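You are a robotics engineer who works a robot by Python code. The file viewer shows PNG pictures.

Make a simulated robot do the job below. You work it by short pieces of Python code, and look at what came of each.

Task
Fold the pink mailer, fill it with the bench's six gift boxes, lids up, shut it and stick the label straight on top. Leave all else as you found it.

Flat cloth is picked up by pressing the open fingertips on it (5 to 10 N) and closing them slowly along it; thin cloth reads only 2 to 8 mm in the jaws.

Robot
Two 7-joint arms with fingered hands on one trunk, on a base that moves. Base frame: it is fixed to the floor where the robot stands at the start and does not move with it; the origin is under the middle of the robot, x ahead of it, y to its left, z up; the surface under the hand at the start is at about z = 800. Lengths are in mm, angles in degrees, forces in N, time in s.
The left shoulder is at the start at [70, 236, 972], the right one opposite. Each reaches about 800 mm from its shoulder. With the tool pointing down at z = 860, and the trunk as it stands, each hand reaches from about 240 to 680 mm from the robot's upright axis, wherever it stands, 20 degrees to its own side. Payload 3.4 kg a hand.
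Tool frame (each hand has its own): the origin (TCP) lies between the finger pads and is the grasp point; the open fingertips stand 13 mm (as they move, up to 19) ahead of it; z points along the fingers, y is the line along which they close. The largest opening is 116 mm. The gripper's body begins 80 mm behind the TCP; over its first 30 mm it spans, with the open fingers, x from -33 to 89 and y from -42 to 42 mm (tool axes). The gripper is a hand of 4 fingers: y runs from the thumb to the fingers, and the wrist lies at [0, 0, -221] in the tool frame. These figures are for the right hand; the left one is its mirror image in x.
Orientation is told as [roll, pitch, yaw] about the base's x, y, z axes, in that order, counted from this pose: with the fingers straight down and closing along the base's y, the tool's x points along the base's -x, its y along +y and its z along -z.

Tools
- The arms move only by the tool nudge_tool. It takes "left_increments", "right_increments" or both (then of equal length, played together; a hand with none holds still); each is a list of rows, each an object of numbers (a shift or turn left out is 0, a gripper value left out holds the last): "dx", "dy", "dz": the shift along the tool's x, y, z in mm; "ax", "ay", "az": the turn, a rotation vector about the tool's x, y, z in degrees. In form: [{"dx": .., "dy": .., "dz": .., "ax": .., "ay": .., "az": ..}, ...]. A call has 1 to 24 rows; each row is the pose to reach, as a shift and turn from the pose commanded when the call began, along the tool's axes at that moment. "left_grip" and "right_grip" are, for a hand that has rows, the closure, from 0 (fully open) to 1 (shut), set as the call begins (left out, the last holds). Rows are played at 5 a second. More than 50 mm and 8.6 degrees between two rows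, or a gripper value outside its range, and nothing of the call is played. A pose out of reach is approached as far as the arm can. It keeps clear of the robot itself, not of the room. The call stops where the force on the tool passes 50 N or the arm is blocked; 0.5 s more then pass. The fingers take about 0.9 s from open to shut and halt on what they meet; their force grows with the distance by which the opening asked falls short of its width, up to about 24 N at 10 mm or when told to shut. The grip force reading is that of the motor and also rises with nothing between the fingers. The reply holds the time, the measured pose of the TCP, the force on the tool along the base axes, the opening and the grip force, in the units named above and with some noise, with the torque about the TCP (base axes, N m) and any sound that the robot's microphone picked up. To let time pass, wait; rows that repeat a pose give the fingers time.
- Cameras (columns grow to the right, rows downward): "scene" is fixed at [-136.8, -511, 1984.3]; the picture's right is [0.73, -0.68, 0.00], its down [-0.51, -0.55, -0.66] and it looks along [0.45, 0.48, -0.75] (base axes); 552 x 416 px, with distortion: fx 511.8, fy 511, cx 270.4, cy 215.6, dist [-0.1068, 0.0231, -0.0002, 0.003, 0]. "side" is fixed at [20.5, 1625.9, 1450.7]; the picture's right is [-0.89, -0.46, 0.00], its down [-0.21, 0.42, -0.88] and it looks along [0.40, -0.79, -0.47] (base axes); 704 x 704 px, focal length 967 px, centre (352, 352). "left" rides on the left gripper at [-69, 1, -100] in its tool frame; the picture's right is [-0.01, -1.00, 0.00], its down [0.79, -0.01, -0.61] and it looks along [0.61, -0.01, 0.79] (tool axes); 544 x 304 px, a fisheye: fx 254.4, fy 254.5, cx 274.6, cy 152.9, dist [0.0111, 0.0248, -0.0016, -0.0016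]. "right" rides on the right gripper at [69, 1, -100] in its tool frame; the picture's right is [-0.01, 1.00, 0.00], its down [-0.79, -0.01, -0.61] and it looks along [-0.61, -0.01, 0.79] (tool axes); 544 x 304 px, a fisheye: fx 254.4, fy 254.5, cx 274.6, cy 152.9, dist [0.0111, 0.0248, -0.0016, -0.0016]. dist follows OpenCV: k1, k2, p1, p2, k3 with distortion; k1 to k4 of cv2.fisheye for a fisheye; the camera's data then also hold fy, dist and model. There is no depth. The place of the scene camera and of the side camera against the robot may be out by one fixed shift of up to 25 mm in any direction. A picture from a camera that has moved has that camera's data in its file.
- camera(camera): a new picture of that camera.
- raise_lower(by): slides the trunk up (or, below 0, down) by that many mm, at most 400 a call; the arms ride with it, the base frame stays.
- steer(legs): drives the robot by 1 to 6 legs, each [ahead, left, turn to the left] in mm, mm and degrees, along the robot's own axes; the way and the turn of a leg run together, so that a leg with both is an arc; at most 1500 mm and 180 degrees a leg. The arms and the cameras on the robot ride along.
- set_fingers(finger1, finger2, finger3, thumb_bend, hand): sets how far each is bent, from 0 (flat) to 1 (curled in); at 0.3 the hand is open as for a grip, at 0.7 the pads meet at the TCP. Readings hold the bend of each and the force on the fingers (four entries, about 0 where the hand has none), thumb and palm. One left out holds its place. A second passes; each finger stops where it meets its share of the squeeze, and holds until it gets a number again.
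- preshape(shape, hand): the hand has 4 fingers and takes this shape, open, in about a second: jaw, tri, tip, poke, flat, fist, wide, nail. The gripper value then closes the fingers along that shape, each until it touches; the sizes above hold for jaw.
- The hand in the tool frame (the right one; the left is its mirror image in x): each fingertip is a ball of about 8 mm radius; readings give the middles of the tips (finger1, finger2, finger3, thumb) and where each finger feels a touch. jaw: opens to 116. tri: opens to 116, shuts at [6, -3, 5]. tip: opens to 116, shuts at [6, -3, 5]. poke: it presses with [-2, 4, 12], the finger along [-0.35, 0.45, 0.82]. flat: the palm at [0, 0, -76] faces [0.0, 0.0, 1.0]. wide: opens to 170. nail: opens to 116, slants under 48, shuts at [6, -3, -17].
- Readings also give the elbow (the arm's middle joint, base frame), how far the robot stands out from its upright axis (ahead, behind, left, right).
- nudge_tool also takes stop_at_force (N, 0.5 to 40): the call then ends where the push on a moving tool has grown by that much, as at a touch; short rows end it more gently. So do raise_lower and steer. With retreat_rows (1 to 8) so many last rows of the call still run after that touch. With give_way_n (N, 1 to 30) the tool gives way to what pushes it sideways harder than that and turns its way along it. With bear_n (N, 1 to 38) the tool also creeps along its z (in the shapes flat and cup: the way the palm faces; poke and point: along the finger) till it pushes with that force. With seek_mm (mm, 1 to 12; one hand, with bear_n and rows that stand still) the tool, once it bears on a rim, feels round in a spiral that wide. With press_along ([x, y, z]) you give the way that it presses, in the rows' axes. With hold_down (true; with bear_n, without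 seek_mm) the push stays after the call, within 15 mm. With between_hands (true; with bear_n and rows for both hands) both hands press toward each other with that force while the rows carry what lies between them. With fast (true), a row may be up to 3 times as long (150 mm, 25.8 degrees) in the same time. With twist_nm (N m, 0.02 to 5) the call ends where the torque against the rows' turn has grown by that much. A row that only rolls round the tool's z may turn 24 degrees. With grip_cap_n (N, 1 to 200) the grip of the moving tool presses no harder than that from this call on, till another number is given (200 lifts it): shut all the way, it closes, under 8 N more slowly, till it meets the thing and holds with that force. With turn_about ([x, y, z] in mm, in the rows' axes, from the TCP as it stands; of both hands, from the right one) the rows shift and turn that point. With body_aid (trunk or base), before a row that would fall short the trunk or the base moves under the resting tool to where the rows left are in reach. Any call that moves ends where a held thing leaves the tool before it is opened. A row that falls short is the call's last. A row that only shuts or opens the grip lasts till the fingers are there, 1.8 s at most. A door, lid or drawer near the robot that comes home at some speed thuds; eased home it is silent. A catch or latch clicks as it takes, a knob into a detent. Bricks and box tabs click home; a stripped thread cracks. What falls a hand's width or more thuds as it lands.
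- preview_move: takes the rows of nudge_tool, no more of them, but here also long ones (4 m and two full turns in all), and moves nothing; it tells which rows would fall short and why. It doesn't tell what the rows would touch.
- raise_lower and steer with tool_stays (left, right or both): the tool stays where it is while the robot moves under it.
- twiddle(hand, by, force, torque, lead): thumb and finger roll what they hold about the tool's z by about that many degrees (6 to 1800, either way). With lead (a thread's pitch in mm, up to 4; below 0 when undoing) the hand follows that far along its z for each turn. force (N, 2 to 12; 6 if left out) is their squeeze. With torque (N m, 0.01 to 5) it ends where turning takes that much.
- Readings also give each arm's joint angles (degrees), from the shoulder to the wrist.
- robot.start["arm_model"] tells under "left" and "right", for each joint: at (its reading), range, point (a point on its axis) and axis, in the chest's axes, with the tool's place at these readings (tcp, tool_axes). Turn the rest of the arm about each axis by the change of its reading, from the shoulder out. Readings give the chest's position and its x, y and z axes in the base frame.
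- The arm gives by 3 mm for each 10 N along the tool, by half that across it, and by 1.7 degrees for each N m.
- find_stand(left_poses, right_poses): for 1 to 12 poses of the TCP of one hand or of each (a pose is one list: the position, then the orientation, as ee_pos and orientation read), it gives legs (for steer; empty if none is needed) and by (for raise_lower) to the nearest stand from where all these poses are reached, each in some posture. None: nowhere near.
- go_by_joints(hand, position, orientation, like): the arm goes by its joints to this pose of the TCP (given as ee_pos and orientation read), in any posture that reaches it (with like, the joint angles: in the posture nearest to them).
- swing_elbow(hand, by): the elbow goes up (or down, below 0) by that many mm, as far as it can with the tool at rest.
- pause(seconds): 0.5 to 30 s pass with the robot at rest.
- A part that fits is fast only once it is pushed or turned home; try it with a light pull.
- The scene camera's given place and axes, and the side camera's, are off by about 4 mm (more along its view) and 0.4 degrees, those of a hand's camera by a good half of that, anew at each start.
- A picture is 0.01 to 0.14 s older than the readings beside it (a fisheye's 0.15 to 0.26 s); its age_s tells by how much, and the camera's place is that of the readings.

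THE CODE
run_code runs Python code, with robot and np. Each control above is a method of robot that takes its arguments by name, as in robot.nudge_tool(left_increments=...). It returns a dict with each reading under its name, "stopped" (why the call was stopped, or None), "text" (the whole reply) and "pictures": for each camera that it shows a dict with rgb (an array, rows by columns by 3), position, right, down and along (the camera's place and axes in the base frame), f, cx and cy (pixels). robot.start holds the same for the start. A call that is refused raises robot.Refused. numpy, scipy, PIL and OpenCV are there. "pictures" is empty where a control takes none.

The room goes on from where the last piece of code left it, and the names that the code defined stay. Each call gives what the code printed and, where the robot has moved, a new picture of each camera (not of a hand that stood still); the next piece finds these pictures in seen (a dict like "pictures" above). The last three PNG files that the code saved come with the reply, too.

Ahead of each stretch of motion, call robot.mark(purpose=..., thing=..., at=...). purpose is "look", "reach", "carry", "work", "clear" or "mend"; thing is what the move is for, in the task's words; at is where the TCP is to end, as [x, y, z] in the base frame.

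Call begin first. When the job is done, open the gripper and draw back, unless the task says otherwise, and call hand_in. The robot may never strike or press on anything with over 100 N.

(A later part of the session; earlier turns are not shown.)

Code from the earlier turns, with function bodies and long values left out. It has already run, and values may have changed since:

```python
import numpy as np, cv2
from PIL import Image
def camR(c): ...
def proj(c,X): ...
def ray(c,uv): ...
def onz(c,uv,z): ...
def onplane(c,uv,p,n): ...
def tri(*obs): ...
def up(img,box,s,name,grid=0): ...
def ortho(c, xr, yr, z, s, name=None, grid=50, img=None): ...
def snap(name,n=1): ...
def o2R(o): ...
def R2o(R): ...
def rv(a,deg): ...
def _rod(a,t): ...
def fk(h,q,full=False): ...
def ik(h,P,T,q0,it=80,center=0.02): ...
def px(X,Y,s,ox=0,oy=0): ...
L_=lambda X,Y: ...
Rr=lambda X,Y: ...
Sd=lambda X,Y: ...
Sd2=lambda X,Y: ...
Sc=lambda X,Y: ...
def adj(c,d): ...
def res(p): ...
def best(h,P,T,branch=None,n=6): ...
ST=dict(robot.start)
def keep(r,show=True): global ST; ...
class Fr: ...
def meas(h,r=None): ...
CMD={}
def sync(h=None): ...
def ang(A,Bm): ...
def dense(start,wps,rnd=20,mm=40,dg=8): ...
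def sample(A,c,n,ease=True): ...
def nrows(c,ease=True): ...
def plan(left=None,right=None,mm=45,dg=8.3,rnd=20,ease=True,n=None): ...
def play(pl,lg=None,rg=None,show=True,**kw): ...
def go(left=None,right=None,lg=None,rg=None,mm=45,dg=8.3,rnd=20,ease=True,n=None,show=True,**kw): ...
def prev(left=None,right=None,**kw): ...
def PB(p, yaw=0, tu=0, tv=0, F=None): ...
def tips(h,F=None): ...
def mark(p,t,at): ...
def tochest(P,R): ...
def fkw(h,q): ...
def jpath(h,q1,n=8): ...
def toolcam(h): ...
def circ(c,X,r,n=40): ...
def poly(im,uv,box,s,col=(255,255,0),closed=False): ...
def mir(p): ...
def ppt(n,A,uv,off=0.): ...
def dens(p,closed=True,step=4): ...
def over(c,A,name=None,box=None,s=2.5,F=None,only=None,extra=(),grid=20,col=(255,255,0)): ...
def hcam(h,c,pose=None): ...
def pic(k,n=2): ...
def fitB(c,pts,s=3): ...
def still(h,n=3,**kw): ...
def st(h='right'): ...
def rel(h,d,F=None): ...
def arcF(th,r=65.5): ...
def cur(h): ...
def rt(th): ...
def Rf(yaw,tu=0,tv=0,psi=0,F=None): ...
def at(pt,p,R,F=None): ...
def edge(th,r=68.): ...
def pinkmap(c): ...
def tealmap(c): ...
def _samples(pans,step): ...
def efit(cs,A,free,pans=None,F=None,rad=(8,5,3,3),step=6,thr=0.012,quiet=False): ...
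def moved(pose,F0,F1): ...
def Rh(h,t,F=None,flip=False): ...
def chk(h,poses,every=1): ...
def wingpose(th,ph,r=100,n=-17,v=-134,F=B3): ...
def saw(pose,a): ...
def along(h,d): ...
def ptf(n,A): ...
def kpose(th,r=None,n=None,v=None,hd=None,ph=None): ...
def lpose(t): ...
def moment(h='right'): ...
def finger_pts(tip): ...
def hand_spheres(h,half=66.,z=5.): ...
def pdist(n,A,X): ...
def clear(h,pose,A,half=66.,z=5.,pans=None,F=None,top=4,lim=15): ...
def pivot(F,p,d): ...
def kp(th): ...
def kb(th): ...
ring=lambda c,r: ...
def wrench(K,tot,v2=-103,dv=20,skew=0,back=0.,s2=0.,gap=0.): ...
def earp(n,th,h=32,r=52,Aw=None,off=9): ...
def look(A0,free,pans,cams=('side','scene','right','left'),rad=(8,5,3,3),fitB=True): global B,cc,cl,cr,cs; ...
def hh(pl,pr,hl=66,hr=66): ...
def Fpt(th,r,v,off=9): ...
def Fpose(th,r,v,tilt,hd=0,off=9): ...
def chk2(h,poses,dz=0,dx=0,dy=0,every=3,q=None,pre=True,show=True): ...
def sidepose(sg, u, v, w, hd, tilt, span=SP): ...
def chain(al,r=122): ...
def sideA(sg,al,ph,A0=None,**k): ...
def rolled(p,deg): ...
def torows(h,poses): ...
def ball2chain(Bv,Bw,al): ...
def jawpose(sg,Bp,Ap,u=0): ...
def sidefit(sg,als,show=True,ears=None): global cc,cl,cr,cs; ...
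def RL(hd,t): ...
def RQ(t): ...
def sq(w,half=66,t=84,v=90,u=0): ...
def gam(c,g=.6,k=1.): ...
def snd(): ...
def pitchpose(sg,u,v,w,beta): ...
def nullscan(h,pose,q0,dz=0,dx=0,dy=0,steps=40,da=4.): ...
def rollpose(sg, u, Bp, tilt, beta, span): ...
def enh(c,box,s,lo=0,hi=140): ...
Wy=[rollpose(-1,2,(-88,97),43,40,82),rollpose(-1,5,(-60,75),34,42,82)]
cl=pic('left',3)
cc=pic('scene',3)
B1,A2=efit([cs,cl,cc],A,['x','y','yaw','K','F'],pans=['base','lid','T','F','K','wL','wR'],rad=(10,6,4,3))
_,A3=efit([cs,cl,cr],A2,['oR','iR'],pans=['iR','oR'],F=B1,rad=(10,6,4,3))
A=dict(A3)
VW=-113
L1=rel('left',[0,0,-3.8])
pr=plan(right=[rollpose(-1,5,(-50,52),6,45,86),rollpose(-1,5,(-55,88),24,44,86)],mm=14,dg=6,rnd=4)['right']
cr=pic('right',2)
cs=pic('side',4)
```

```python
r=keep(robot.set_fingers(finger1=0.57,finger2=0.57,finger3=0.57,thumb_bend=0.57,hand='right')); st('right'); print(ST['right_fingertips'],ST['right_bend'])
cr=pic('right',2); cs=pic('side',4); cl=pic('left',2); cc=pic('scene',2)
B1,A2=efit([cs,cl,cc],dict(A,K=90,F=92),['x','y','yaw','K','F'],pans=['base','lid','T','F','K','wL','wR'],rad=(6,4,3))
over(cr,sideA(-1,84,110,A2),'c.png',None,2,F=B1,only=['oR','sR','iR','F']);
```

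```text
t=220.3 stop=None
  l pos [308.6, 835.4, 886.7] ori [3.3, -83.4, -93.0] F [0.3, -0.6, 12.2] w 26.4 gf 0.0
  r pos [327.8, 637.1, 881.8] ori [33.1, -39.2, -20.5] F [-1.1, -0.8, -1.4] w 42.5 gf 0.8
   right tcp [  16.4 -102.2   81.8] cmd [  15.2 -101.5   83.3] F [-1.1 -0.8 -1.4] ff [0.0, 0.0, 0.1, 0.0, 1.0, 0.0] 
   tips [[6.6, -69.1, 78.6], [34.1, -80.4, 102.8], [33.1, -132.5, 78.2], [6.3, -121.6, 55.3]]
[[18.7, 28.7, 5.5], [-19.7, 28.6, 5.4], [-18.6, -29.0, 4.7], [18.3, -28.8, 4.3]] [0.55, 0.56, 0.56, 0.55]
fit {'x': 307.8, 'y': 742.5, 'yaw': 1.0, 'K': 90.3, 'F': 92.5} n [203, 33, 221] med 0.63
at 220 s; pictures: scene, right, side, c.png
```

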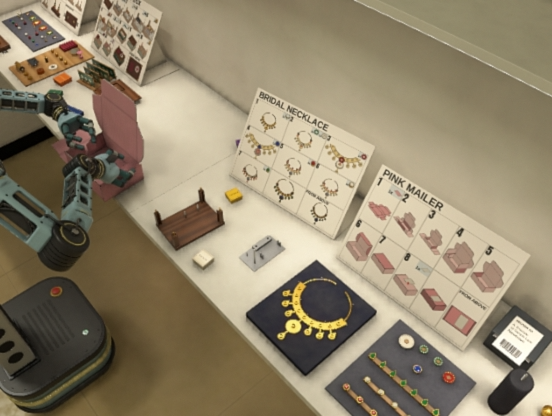

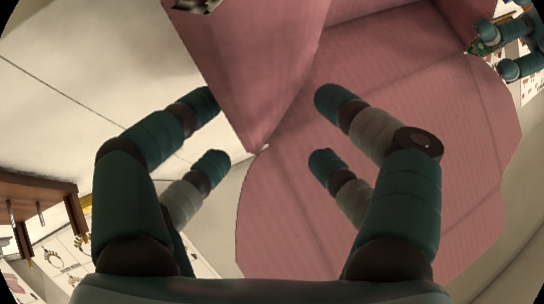

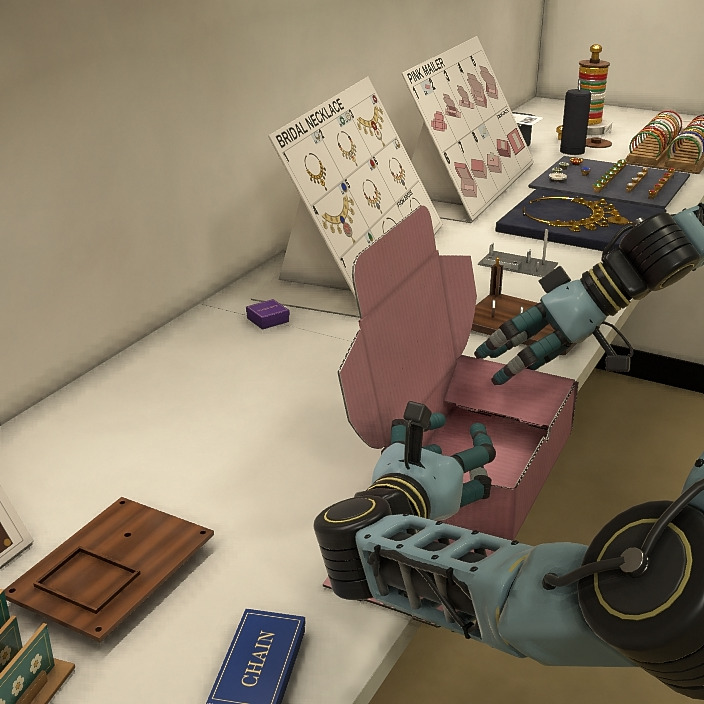

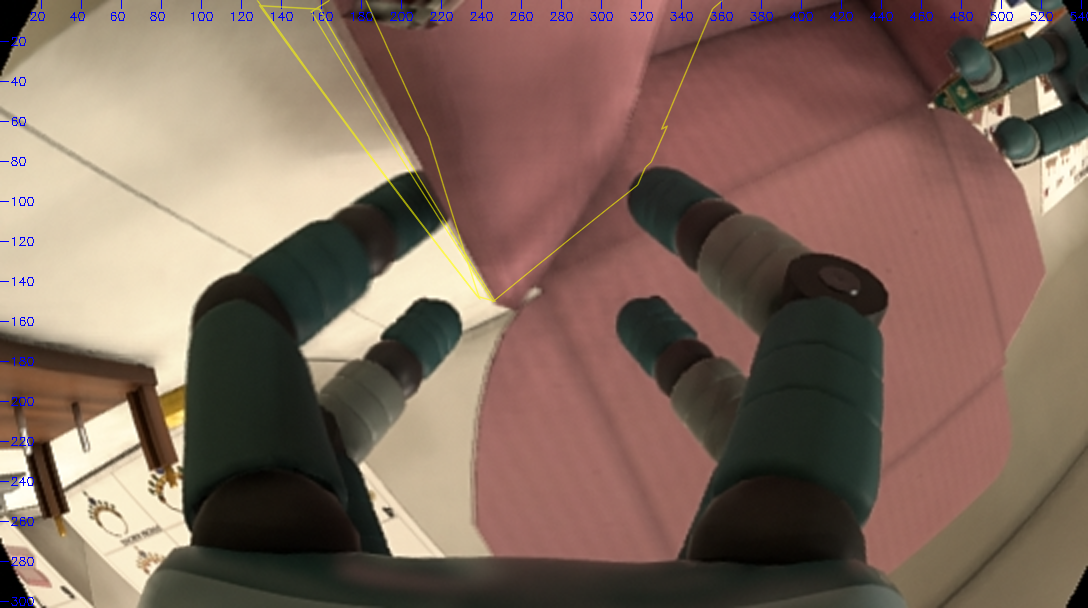

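```python
B=Fr(308.2,742.5,1.0,800.); sync('right'); VW=-113
W=[rollpose(-1,6,(-69,64),12,45,57.5),rollpose(-1,6,(-67.5,46),0,45,57.5)]
mark('work','right side wall of the pink mailer',pitchpose(-1,6,VW,38,45)[0])
go(right=W,mm=12,dg=6,rnd=4); st('right')
go(right=[pitchpose(-1,6,VW,40,45)],rg=0.95,n=2,ease=False,grip_cap_n=9); st('right'); st('left'); snd(); print(ST['right_fingertips'])
cr=pic('right',2); cs=pic('side',6); up(gam(cs,.7)['rgb'],(440,300,640,460),5,'a.png',10); Image.fromarray(gam(cr,.7)['rgb']).resize((1088,608),Image.BICUBIC).save('b.png')
```

```text
t=222.3 stop=None
  l pos [308.4, 835.5, 887.5] ori [3.2, -83.4, -92.8] F [-0.3, 0.6, 11.9] w 26.6 gf 0.1
  r pos [323.5, 648.5, 863.7] ori [0.2, -44.8, 1.0] F [0.9, -1.5, 2.6] w 42.4 gf 1.5
   right tcp [ 13.7 -94.3  63.7] cmd [ 15.9 -96.3  63. ] F [ 0.9 -1.5  2.6] ff [0.9, 0.2, 1.6, 0.1, 0.7, 0.0] 
   tips [[3.0, -66.2, 47.3], [31.4, -65.6, 73.8], [30.2, -123.2, 73.4], [1.9, -124.0, 48.3]]
t=223.3 stop=None
  l pos [307.9, 836.3, 887.1] ori [3.1, -83.5, -92.8] F [-0.5, 0.4, 11.8] w 27.4 gf 0.1
  r pos [324.8, 633.9, 856.2] ori [0.6, -44.6, 0.7] F [-0.1, 4.5, 0.3] w 36.0 gf 5.4
   right tcp [  14.7 -108.9   56.2] cmd [  17.3 -113.    55.6] F [-0.   4.5  0.3] ff [4.0, 0.1, 0.0, 0.1, 0.1, 0.0] 
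   tips [[4.1, -79.8, 40.2], [29.8, -96.5, 68.0], [30.9, -129.1, 67.2], [3.1, -134.6, 41.2]]
   left tcp [ 1.3 93.8 87.1] cmd [ 0.6 94.5 82.7] F [-0.5  0.4 11.8] ff [0.0, 1.1, 1.1, 0.0, 0.1, 0.0] 
   tips [[23.3, 87.7, 105.9], [22.5, 91.1, 67.8], [-21.0, 93.0, 68.0], [-21.0, 87.4, 105.0]]
   sounds: []
[[18.9, 29.0, 4.1], [-19.0, 12.4, 2.3], [-19.3, -20.2, 3.4], [18.7, -25.8, 2.3]]
at 224 s; pictures: scene, right, side, a.png, b.png
```

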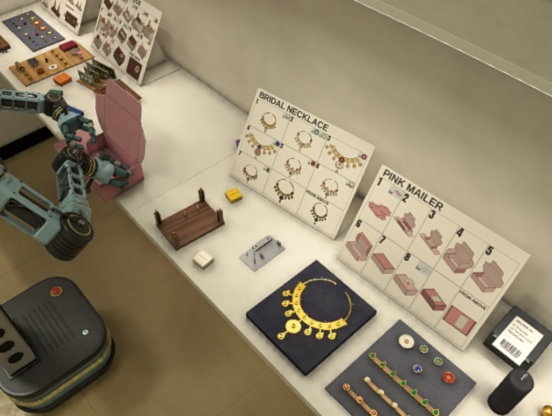

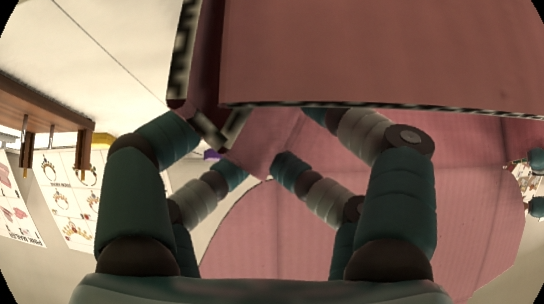

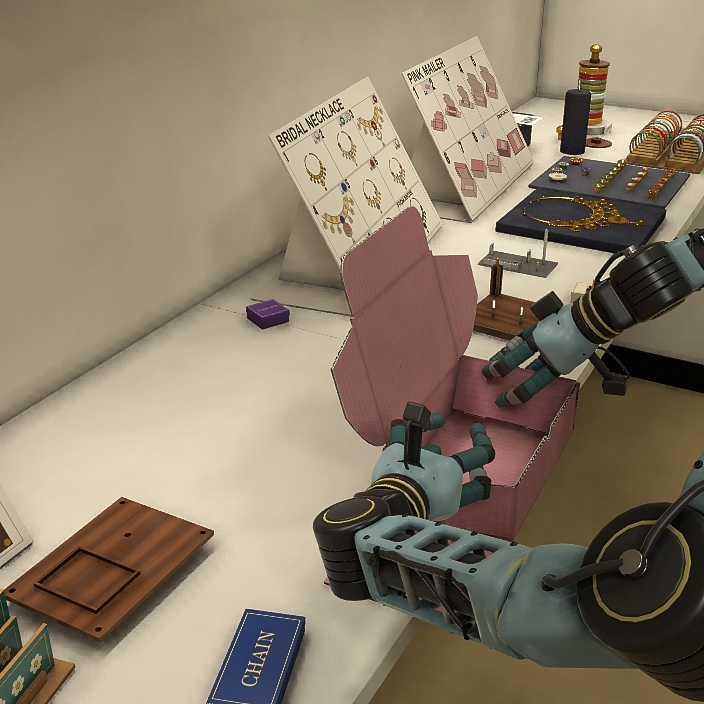

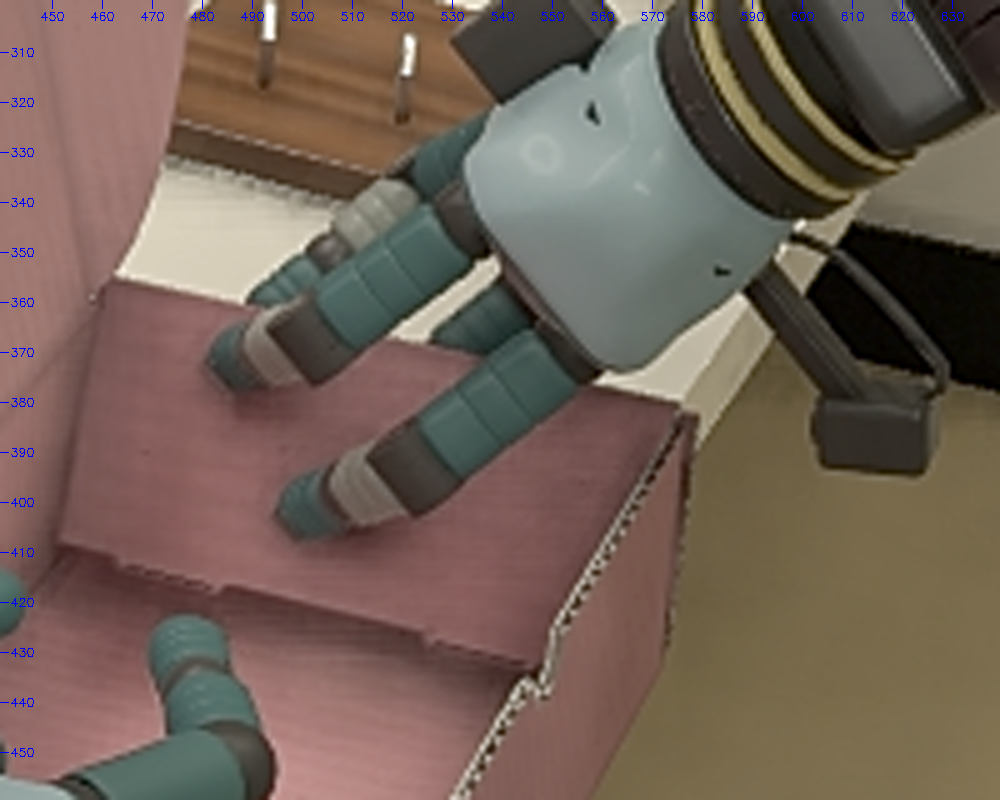

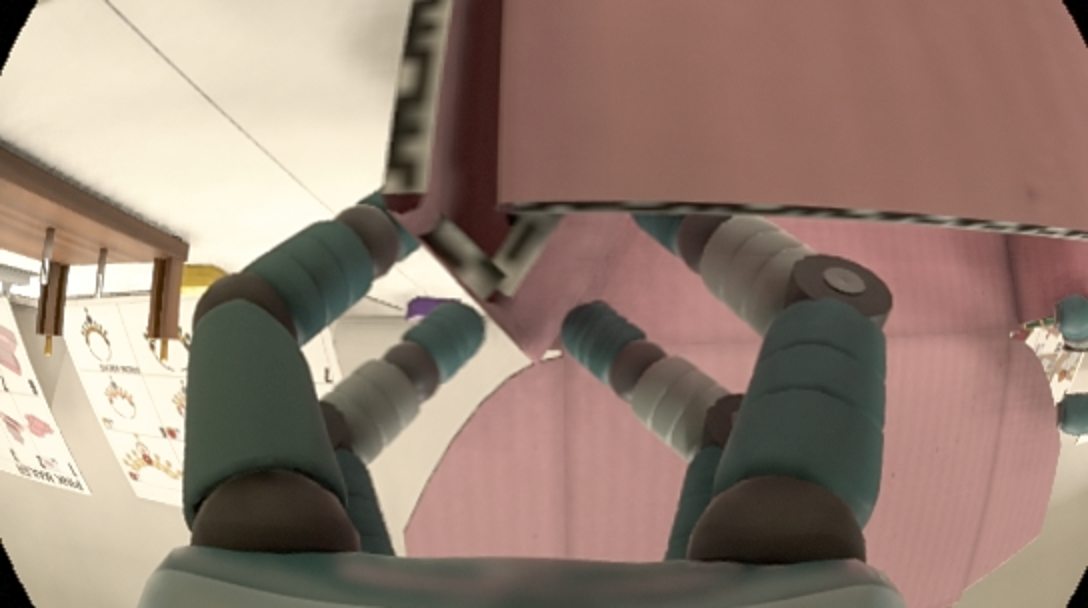

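```python
P=rel('right',[0,2,-1]); go(right=[P],rg=1.0,n=3,ease=False,grip_cap_n=18); st('right'); st('left'); snd(); print(ST['right_fingertips'],ST['left_touch'])
cr=pic('right',2); cs=pic('side',6); cl=pic('left',2); cc=pic('scene',2)
B1,A2=efit([cs,cl,cc],dict(A,K=90,F=92),['x','y','yaw','K','F'],pans=['base','lid','T','F','K','wL','wR'],rad=(8,4,3))
over(gam(cs,.7),sideA(-1,90,180,A2),'a.png',(320,280,640,600),3,F=B1); Image.fromarray(gam(cr,.7)['rgb']).resize((1088,608),Image.BICUBIC).save('b.png'); Image.fromarray(gam(cl,.7)['rgb']).resize((1088,608),Image.BICUBIC).save('c.png')
```

```text
t=225.3 stop=None
  l pos [308.2, 835.3, 886.9] ori [4.6, -83.4, -94.3] F [0.9, 0.8, 12.1] w 26.9 gf 0.0
  r pos [325.7, 631.8, 855.6] ori [0.2, -44.7, 0.9] F [-0.6, 0.2, 0.4] w 21.8 gf 12.6
   right tcp [  15.6 -111.    55.6] cmd [  17.3 -111.    54.6] F [-0.6  0.2  0.4] ff [3.2, 7.4, 7.6, 0.1, 2.6, 0.0] 
   tips [[3.1, -100.0, 40.6], [29.8, -105.8, 68.1], [30.1, -124.6, 67.0], [2.8, -125.0, 40.9]]
   left tcp [ 1.6 92.8 86.9] cmd [ 0.6 94.5 82.7] F [ 0.9  0.8 12.1] ff [0.0, 7.1, 5.1, 0.0, 0.0, 0.1] 
   tips [[23.6, 86.6, 105.8], [22.9, 90.1, 67.7], [-19.6, 89.5, 67.4], [-20.7, 86.4, 104.7]]
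   sounds: []
[[19.4, 11.0, 1.9], [-18.9, 5.2, 1.2], [-18.4, -13.6, 2.1], [19.4, -14.0, 1.5]] [None, [25.0, 36.7, -18.9], [25.4, -36.7, -20.5], None]
fit {'x': 306.6, 'y': 739.4, 'yaw': -0.0, 'K': 86.7, 'F': 94.0} n [154, 42, 182] med 0.97
at 225 s; pictures: scene, right, side, a.png, b.png, c.png
```

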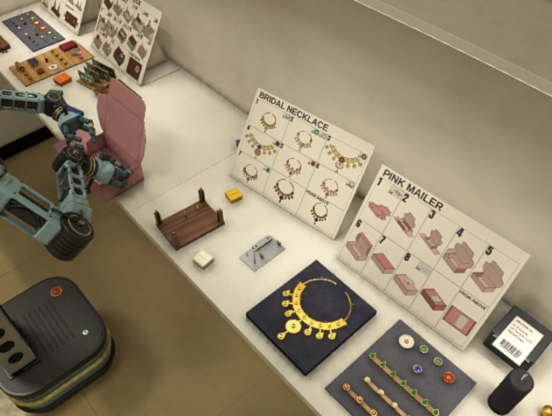

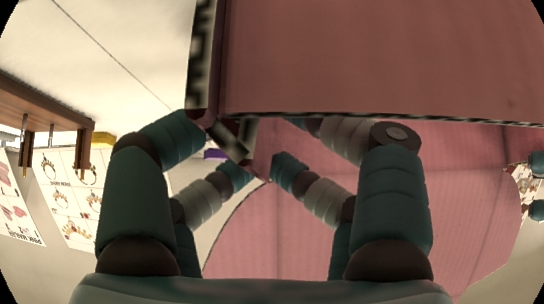

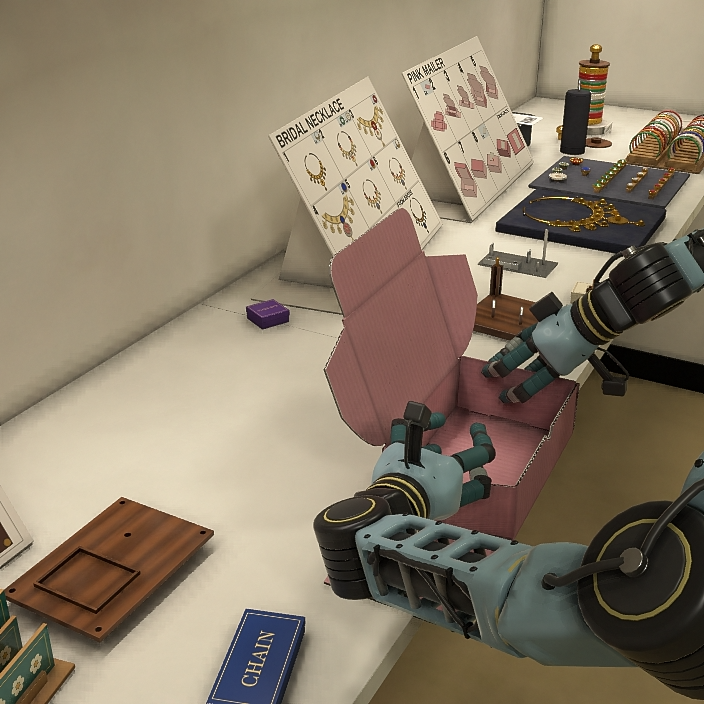

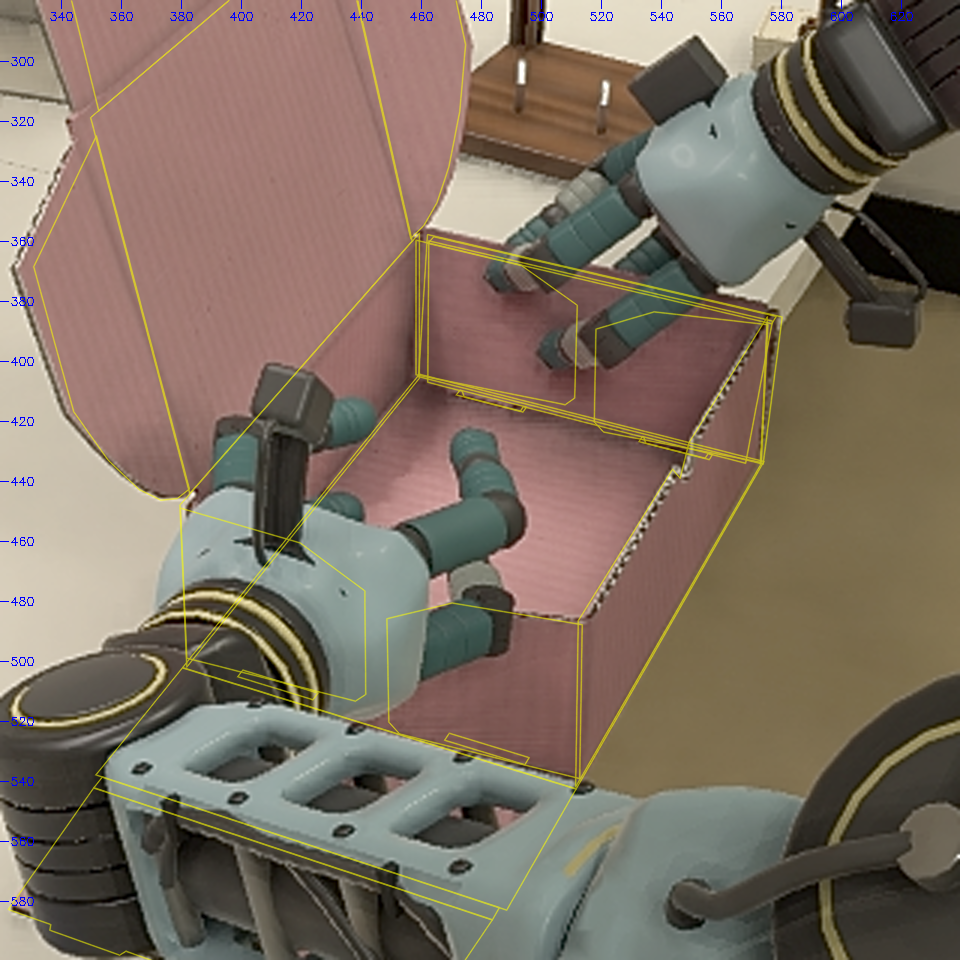

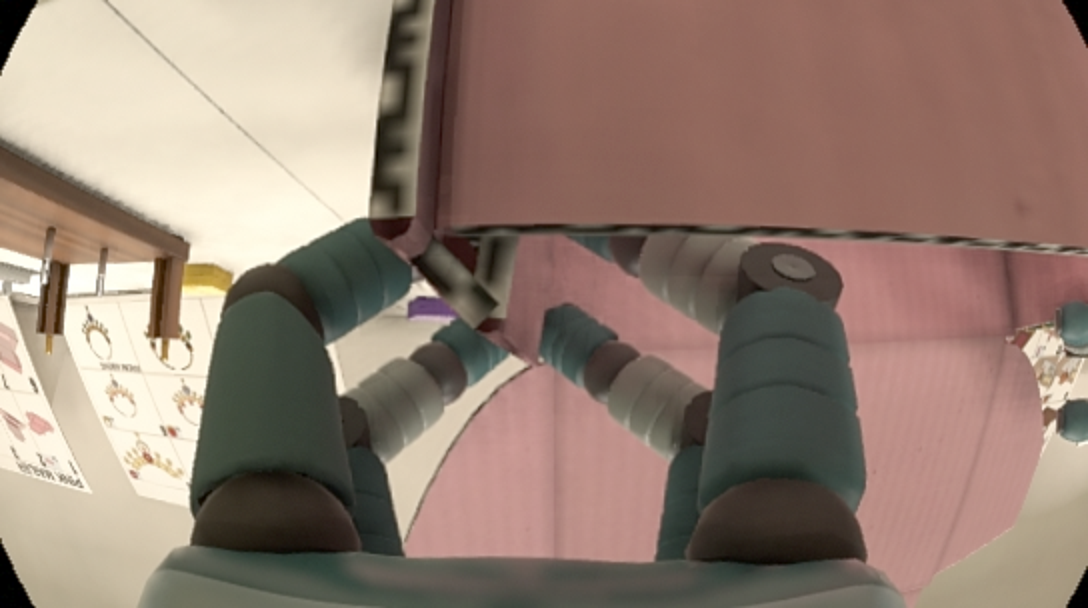

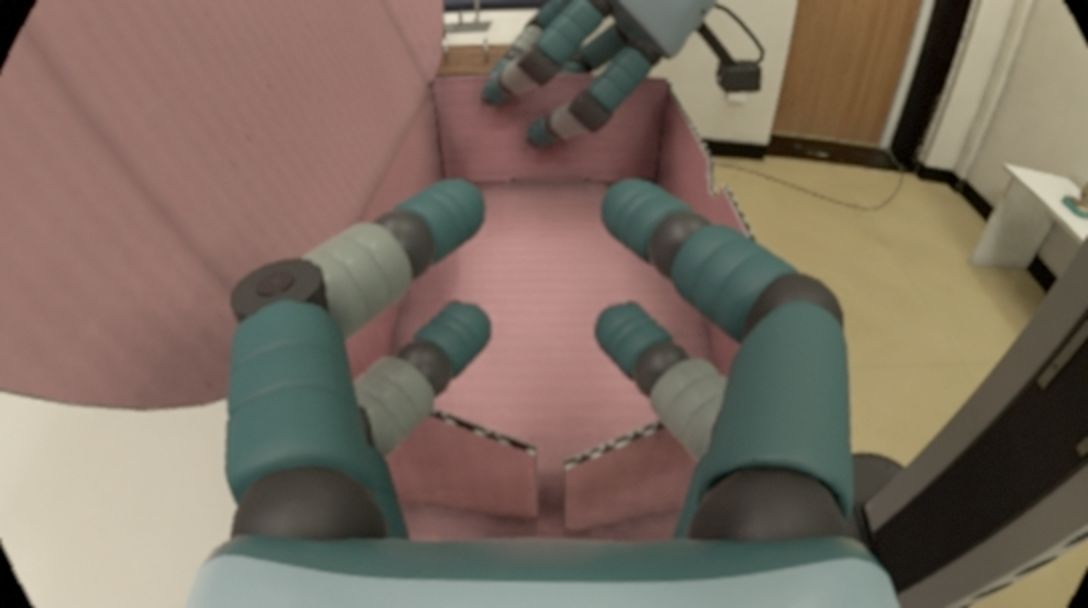

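```python
mark('work','right side wall tabs of the pink mailer',rel('right',[0,0,-24])[0])
go(right=[rel('right',[0,0,-24])],n=5,ease=False,grip_cap_n=13); st('right'); st('left'); snd()
cr=pic('right',2); Image.fromarray(gam(cr,.7)['rgb']).resize((1088,608),Image.BICUBIC).save('b.png')
cs=pic('side',6); up(gam(cs,.7)['rgb'],(440,300,640,460),5,'a.png',10);
```

```text
t=226.9 stop=None
  l pos [307.9, 835.2, 886.9] ori [4.4, -83.6, -94.1] F [2.1, -0.1, 11.5] w 26.5 gf 0.0
  r pos [328.0, 633.2, 837.2] ori [0.0, -45.4, 1.0] F [0.8, -2.4, 13.6] w 22.4 gf 13.2
   right tcp [  17.9 -109.6   37.2] cmd [  17.3 -111.    30.6] F [ 0.8 -2.4 13.6] ff [3.0, 9.1, 10.3, 0.0, 4.7, 0.0] 
   tips [[4.6, -102.1, 23.2], [31.8, -103.2, 51.0], [32.3, -123.2, 48.8], [7.3, -124.9, 22.5]]
   left tcp [ 1.3 92.7 86.9] cmd [ 0.6 94.5 82.7] F [ 2.1 -0.1 11.5] ff [0.0, 5.7, 5.1, 0.0, 0.0, 0.0] 
   tips [[23.3, 86.6, 105.8], [22.6, 90.0, 67.7], [-20.6, 91.2, 67.3], [-21.0, 86.3, 104.8]]
   sounds: []
at 227 s; pictures: scene, right, side, b.png, a.png
```

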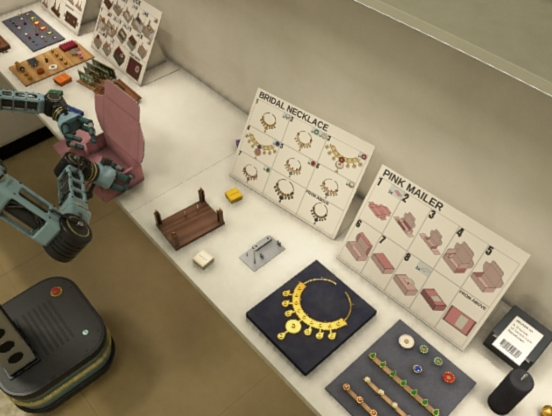

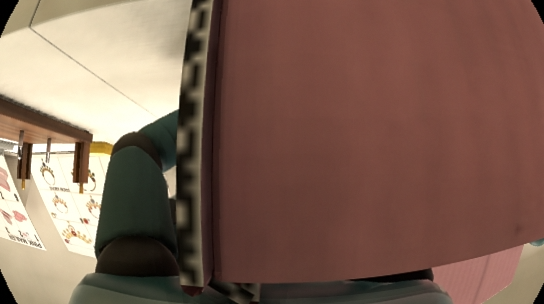

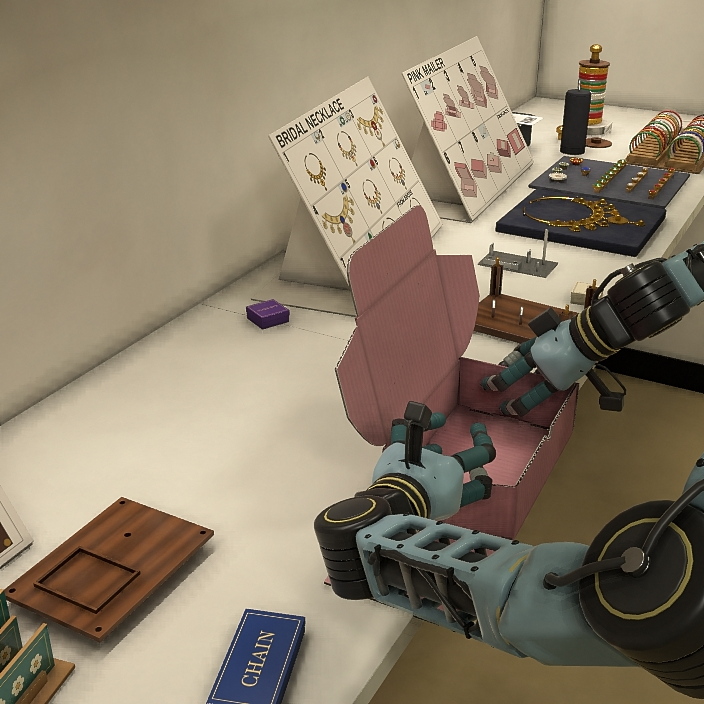

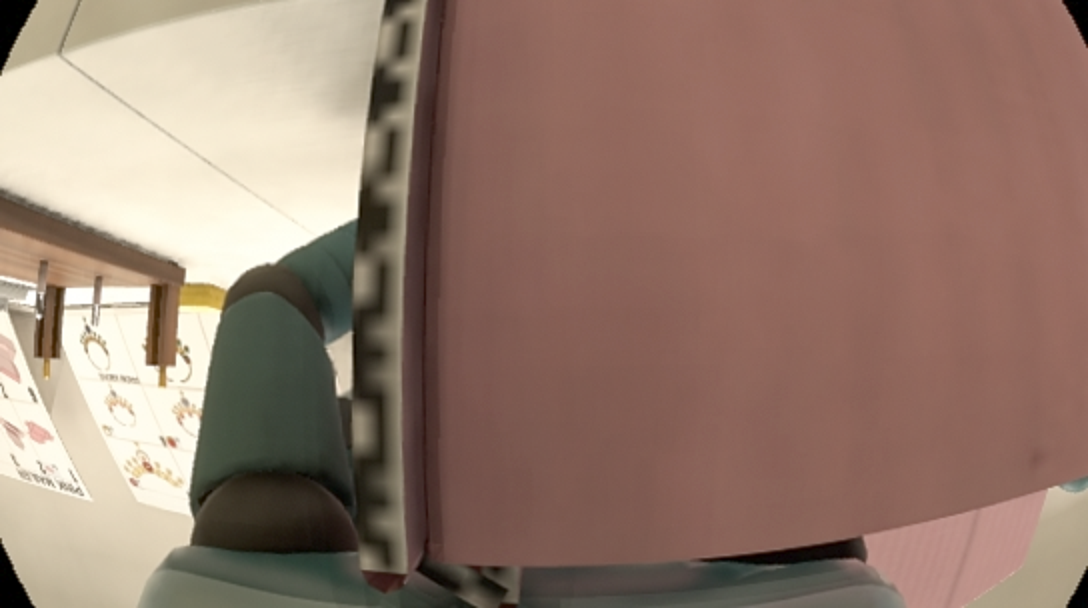

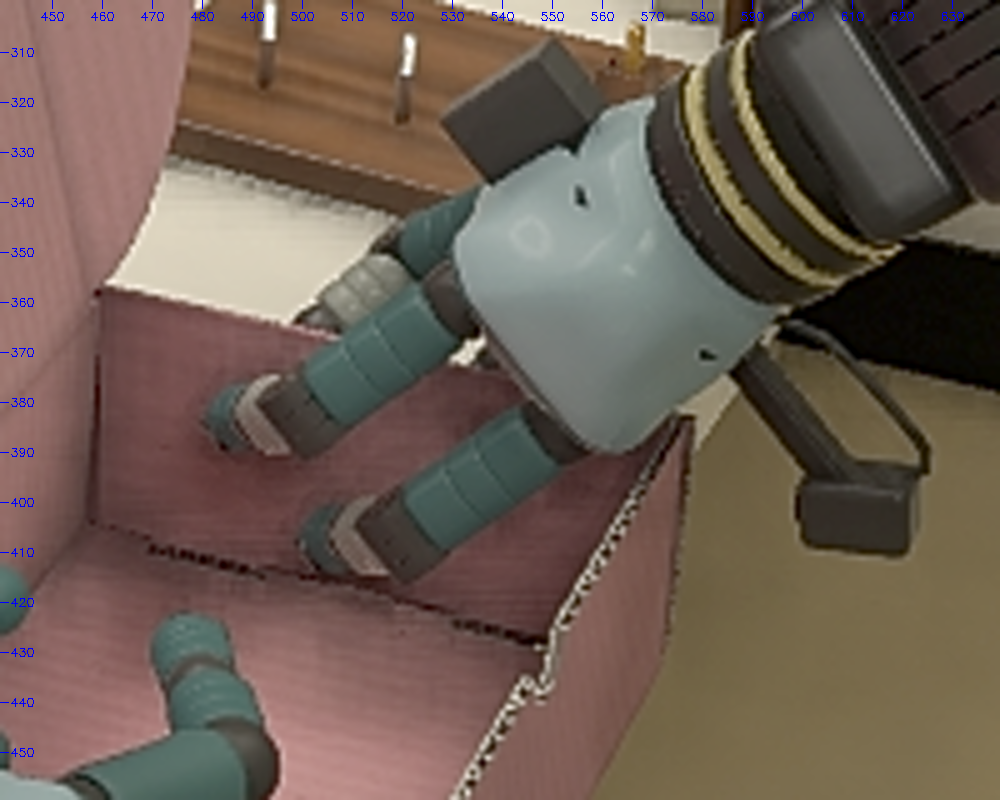

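```python
go(right=[rel('right',[0,1,-11])],n=4,ease=False); st('right'); st('left'); snd()
cr=pic('right',2); Image.fromarray(gam(cr,.7)['rgb']).resize((1088,608),Image.BICUBIC).save('b.png')
cs=pic('side',6); up(gam(cs,.7)['rgb'],(440,300,640,460),5,'a.png',10);
```

```text
t=228.2 stop=None
  l pos [307.6, 834.6, 887.8] ori [3.8, -83.6, -93.5] F [1.7, 0.0, 8.8] w 27.5 gf 0.0
  r pos [326.4, 633.6, 830.3] ori [-0.2, -44.2, 1.1] F [0.3, -2.5, 27.6] w 22.5 gf 13.3
   right tcp [  16.3 -109.2   30.3] cmd [  17.3 -110.    19.6] F [ 0.3 -2.5 27.6] ff [3.5, 7.3, 10.3, 0.0, 4.6, 12.8] 
   tips [[2.5, -102.9, 16.7], [30.1, -105.2, 43.9], [31.2, -124.1, 42.4], [5.4, -124.5, 15.9]]
   left tcp [ 1.  92.1 87.8] cmd [ 0.6 94.5 82.7] F [ 1.7 -0.   8.8] ff [0.0, 3.9, 5.6, 0.0, 0.0, 0.0] 
   tips [[23.0, 86.0, 106.6], [23.6, 90.2, 69.5], [-21.8, 90.1, 68.4], [-21.3, 85.7, 105.7]]
   sounds: []
at 228 s; pictures: scene, right, side, b.png, a.png
```

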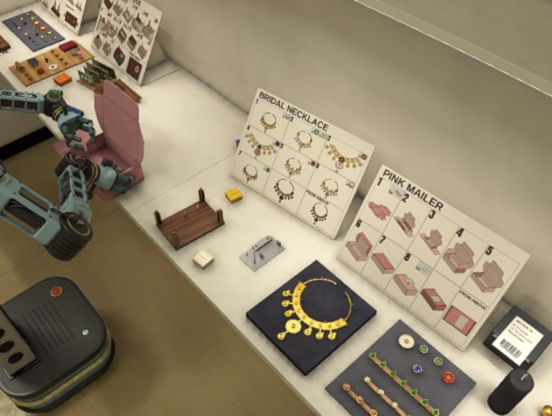

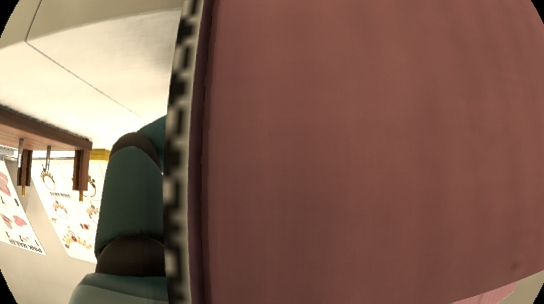

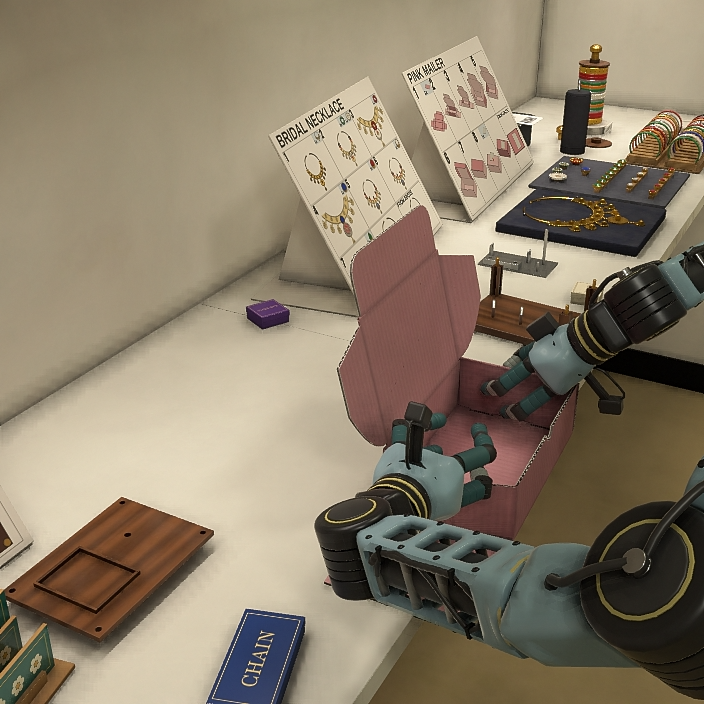

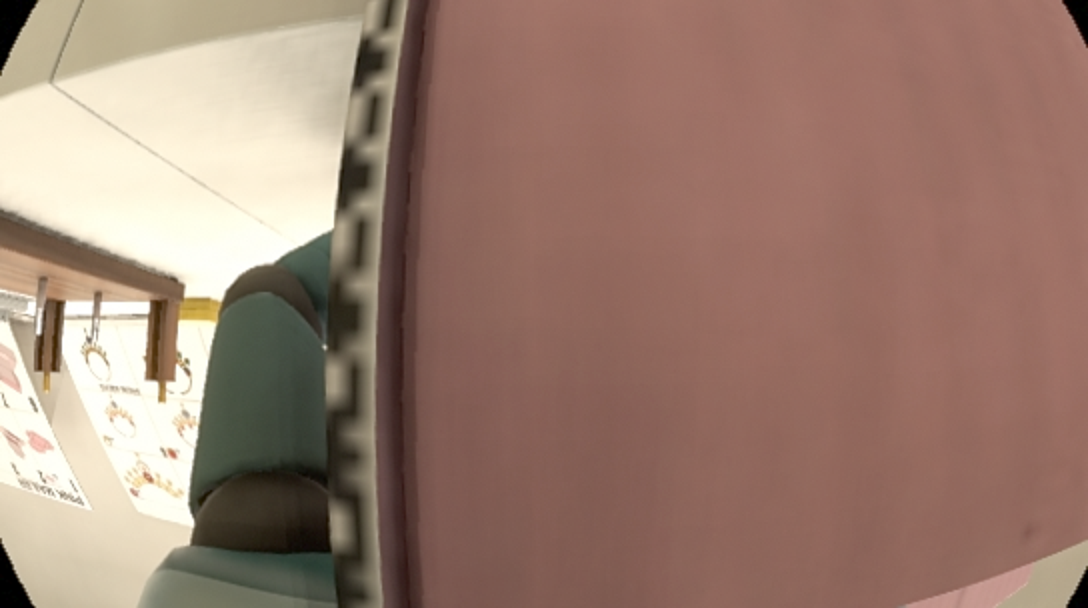

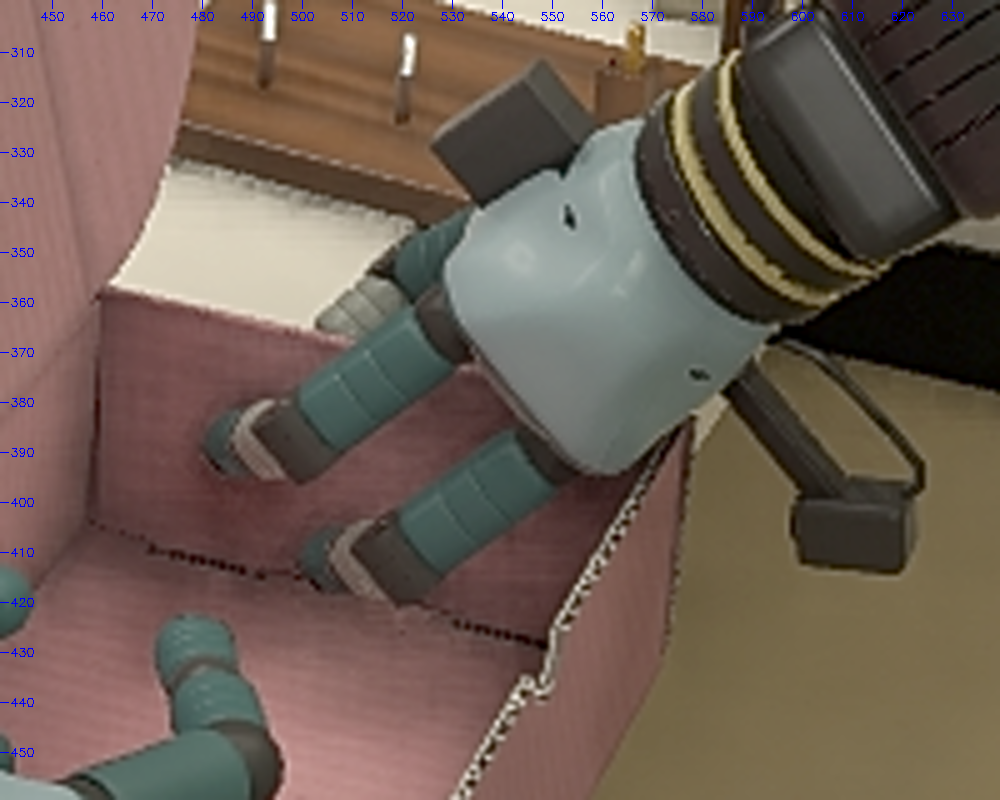

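```python
cs0=cs
go(right=[rel('right',[0,0,-5.5])],n=4,ease=False); st('right'); st('left'); snd()
cs=pic('side',8)
Image.fromarray(np.vstack([up(gam(c,.7)['rgb'],(445,350,525,425),10,None,10) for c in (cs0,cs)])).save('a.png')
```

```text
t=229.6 stop=None
  l pos [307.4, 834.5, 887.9] ori [4.4, -83.6, -94.1] F [2.7, -0.8, 7.7] w 26.4 gf 0.1
  r pos [325.2, 634.3, 827.8] ori [-0.1, -43.3, 1.1] F [0.7, -5.9, 34.8] w 22.7 gf 13.1
   right tcp [  15.1 -108.5   27.8] cmd [  17.3 -110.    14.1] F [ 0.6 -5.9 34.8] ff [2.8, 6.7, 10.8, 0.0, 5.4, 20.7] 
   tips [[1.1, -102.2, 14.4], [29.2, -104.5, 41.2], [30.3, -123.4, 39.6], [4.1, -124.5, 13.3]]
   left tcp [ 0.8 92.  87.9] cmd [ 0.6 94.5 82.7] F [ 2.7 -0.8  7.7] ff [0.0, 3.5, 5.0, 0.1, 0.0, 0.0] 
   tips [[22.8, 85.9, 106.8], [22.8, 88.3, 68.6], [-22.0, 90.0, 68.4], [-21.5, 85.6, 105.8]]
   sounds: []
at 230 s; pictures: scene, side, a.png
```

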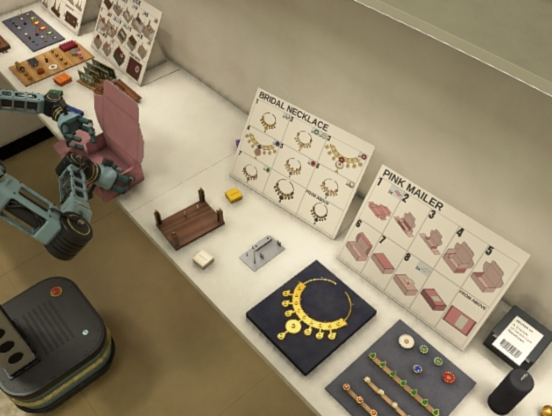

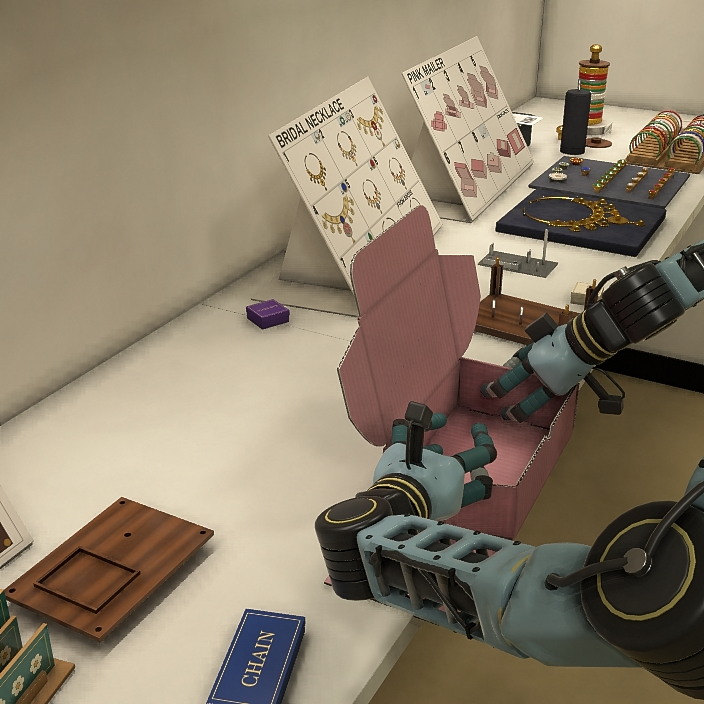

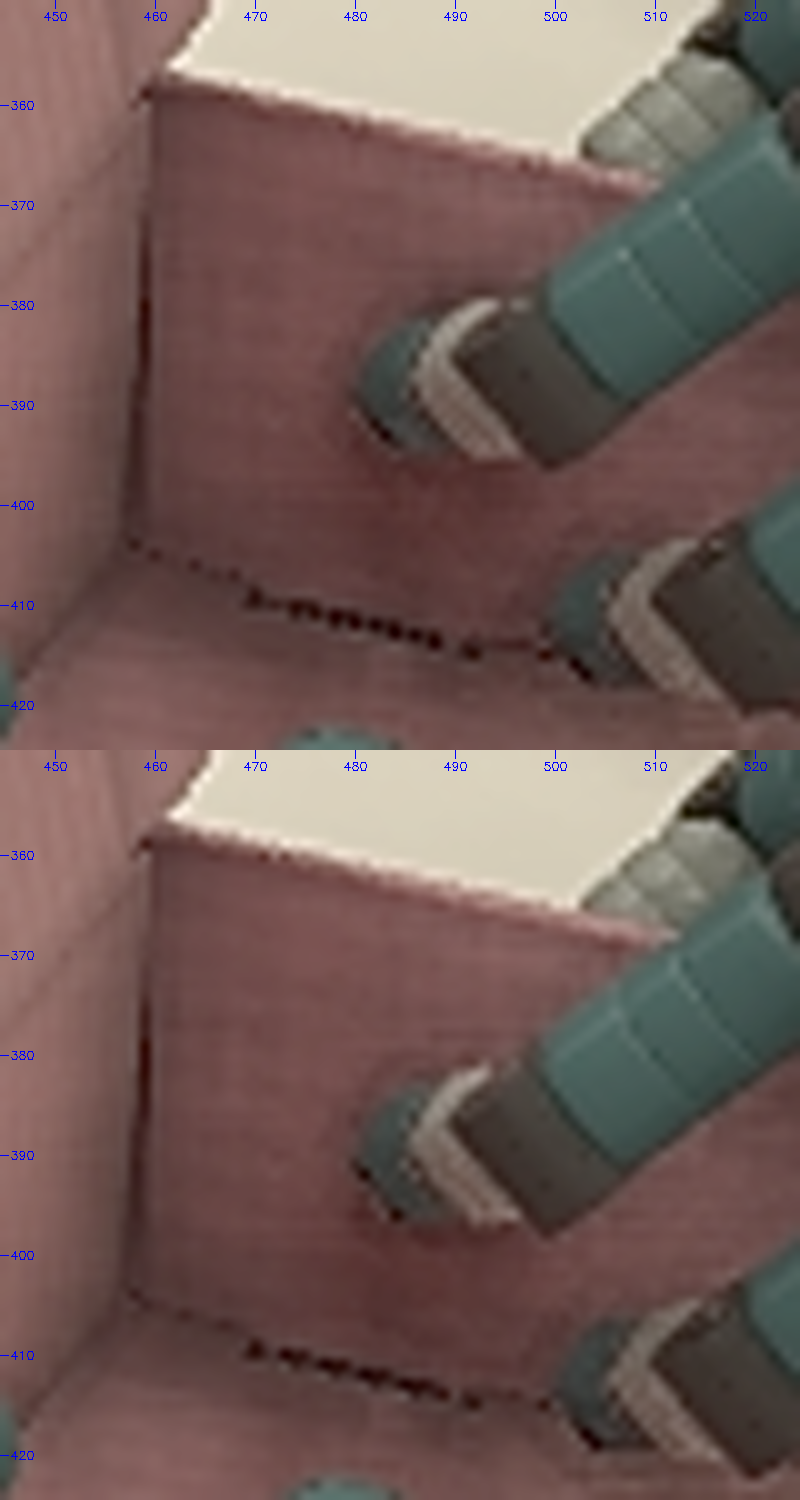

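```python
mark('mend','right side wall tabs of the pink mailer',rel('right',[2,1,4])[0])
go(right=[rel('right',[0,1.5,17])],n=3,ease=False); st('right'); snd()
r=keep(robot.set_fingers(finger1=0.63,finger2=0.63,hand='right')); st('right'); snd(); print(ST['right_fingertips'],ST['right_bend'])
cs1=pic('side',8)
Image.fromarray(np.vstack([up(gam(c,.7)['rgb'],(445,350,525,425),10,None,10) for c in (cs,cs1)])).save('a.png')
```

```text
t=230.8 stop=None
  l pos [307.8, 834.9, 886.8] ori [3.5, -83.3, -93.0] F [0.1, 0.0, 9.2] w 27.2 gf 0.1
  r pos [328.5, 634.4, 832.9] ori [0.1, -44.1, 1.0] F [1.6, -3.2, -0.4] w 22.1 gf 12.7
   right tcp [  18.4 -108.4   32.9] cmd [  17.3 -108.5   31.1] F [ 1.5 -3.2 -0.4] ff [2.2, 6.0, 7.1, 0.0, 4.2, 5.4] 
   tips [[4.5, -102.1, 19.3], [31.5, -103.3, 45.6], [33.4, -123.3, 44.9], [7.6, -124.4, 18.2]]
   sounds: []
t=231.8 stop=None
  l pos [307.4, 834.4, 886.6] ori [2.7, -83.5, -92.5] F [-1.1, 0.3, 10.8] w 27.0 gf 0.0
  r pos [327.5, 633.2, 833.2] ori [-0.2, -44.2, 0.7] F [1.6, -5.1, 0.3] w 17.8 gf 5.5
   right tcp [  17.4 -109.6   33.2] cmd [  17.3 -108.5   31.1] F [ 1.5 -5.1  0.3] ff [0.6, 0.0, 5.3, 0.1, 1.6, 3.6] 
   tips [[4.3, -92.1, 19.6], [31.9, -93.6, 45.8], [32.7, -122.9, 45.7], [6.7, -124.7, 19.0]]
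   sounds: []
[[18.9, 17.5, 0.5], [-19.1, 16.1, 1.0], [-19.7, -13.2, 1.8], [17.5, -15.1, 2.9]] [0.64, 0.65, 0.67, 0.62]
at 232 s; pictures: scene, right, side, a.png
```

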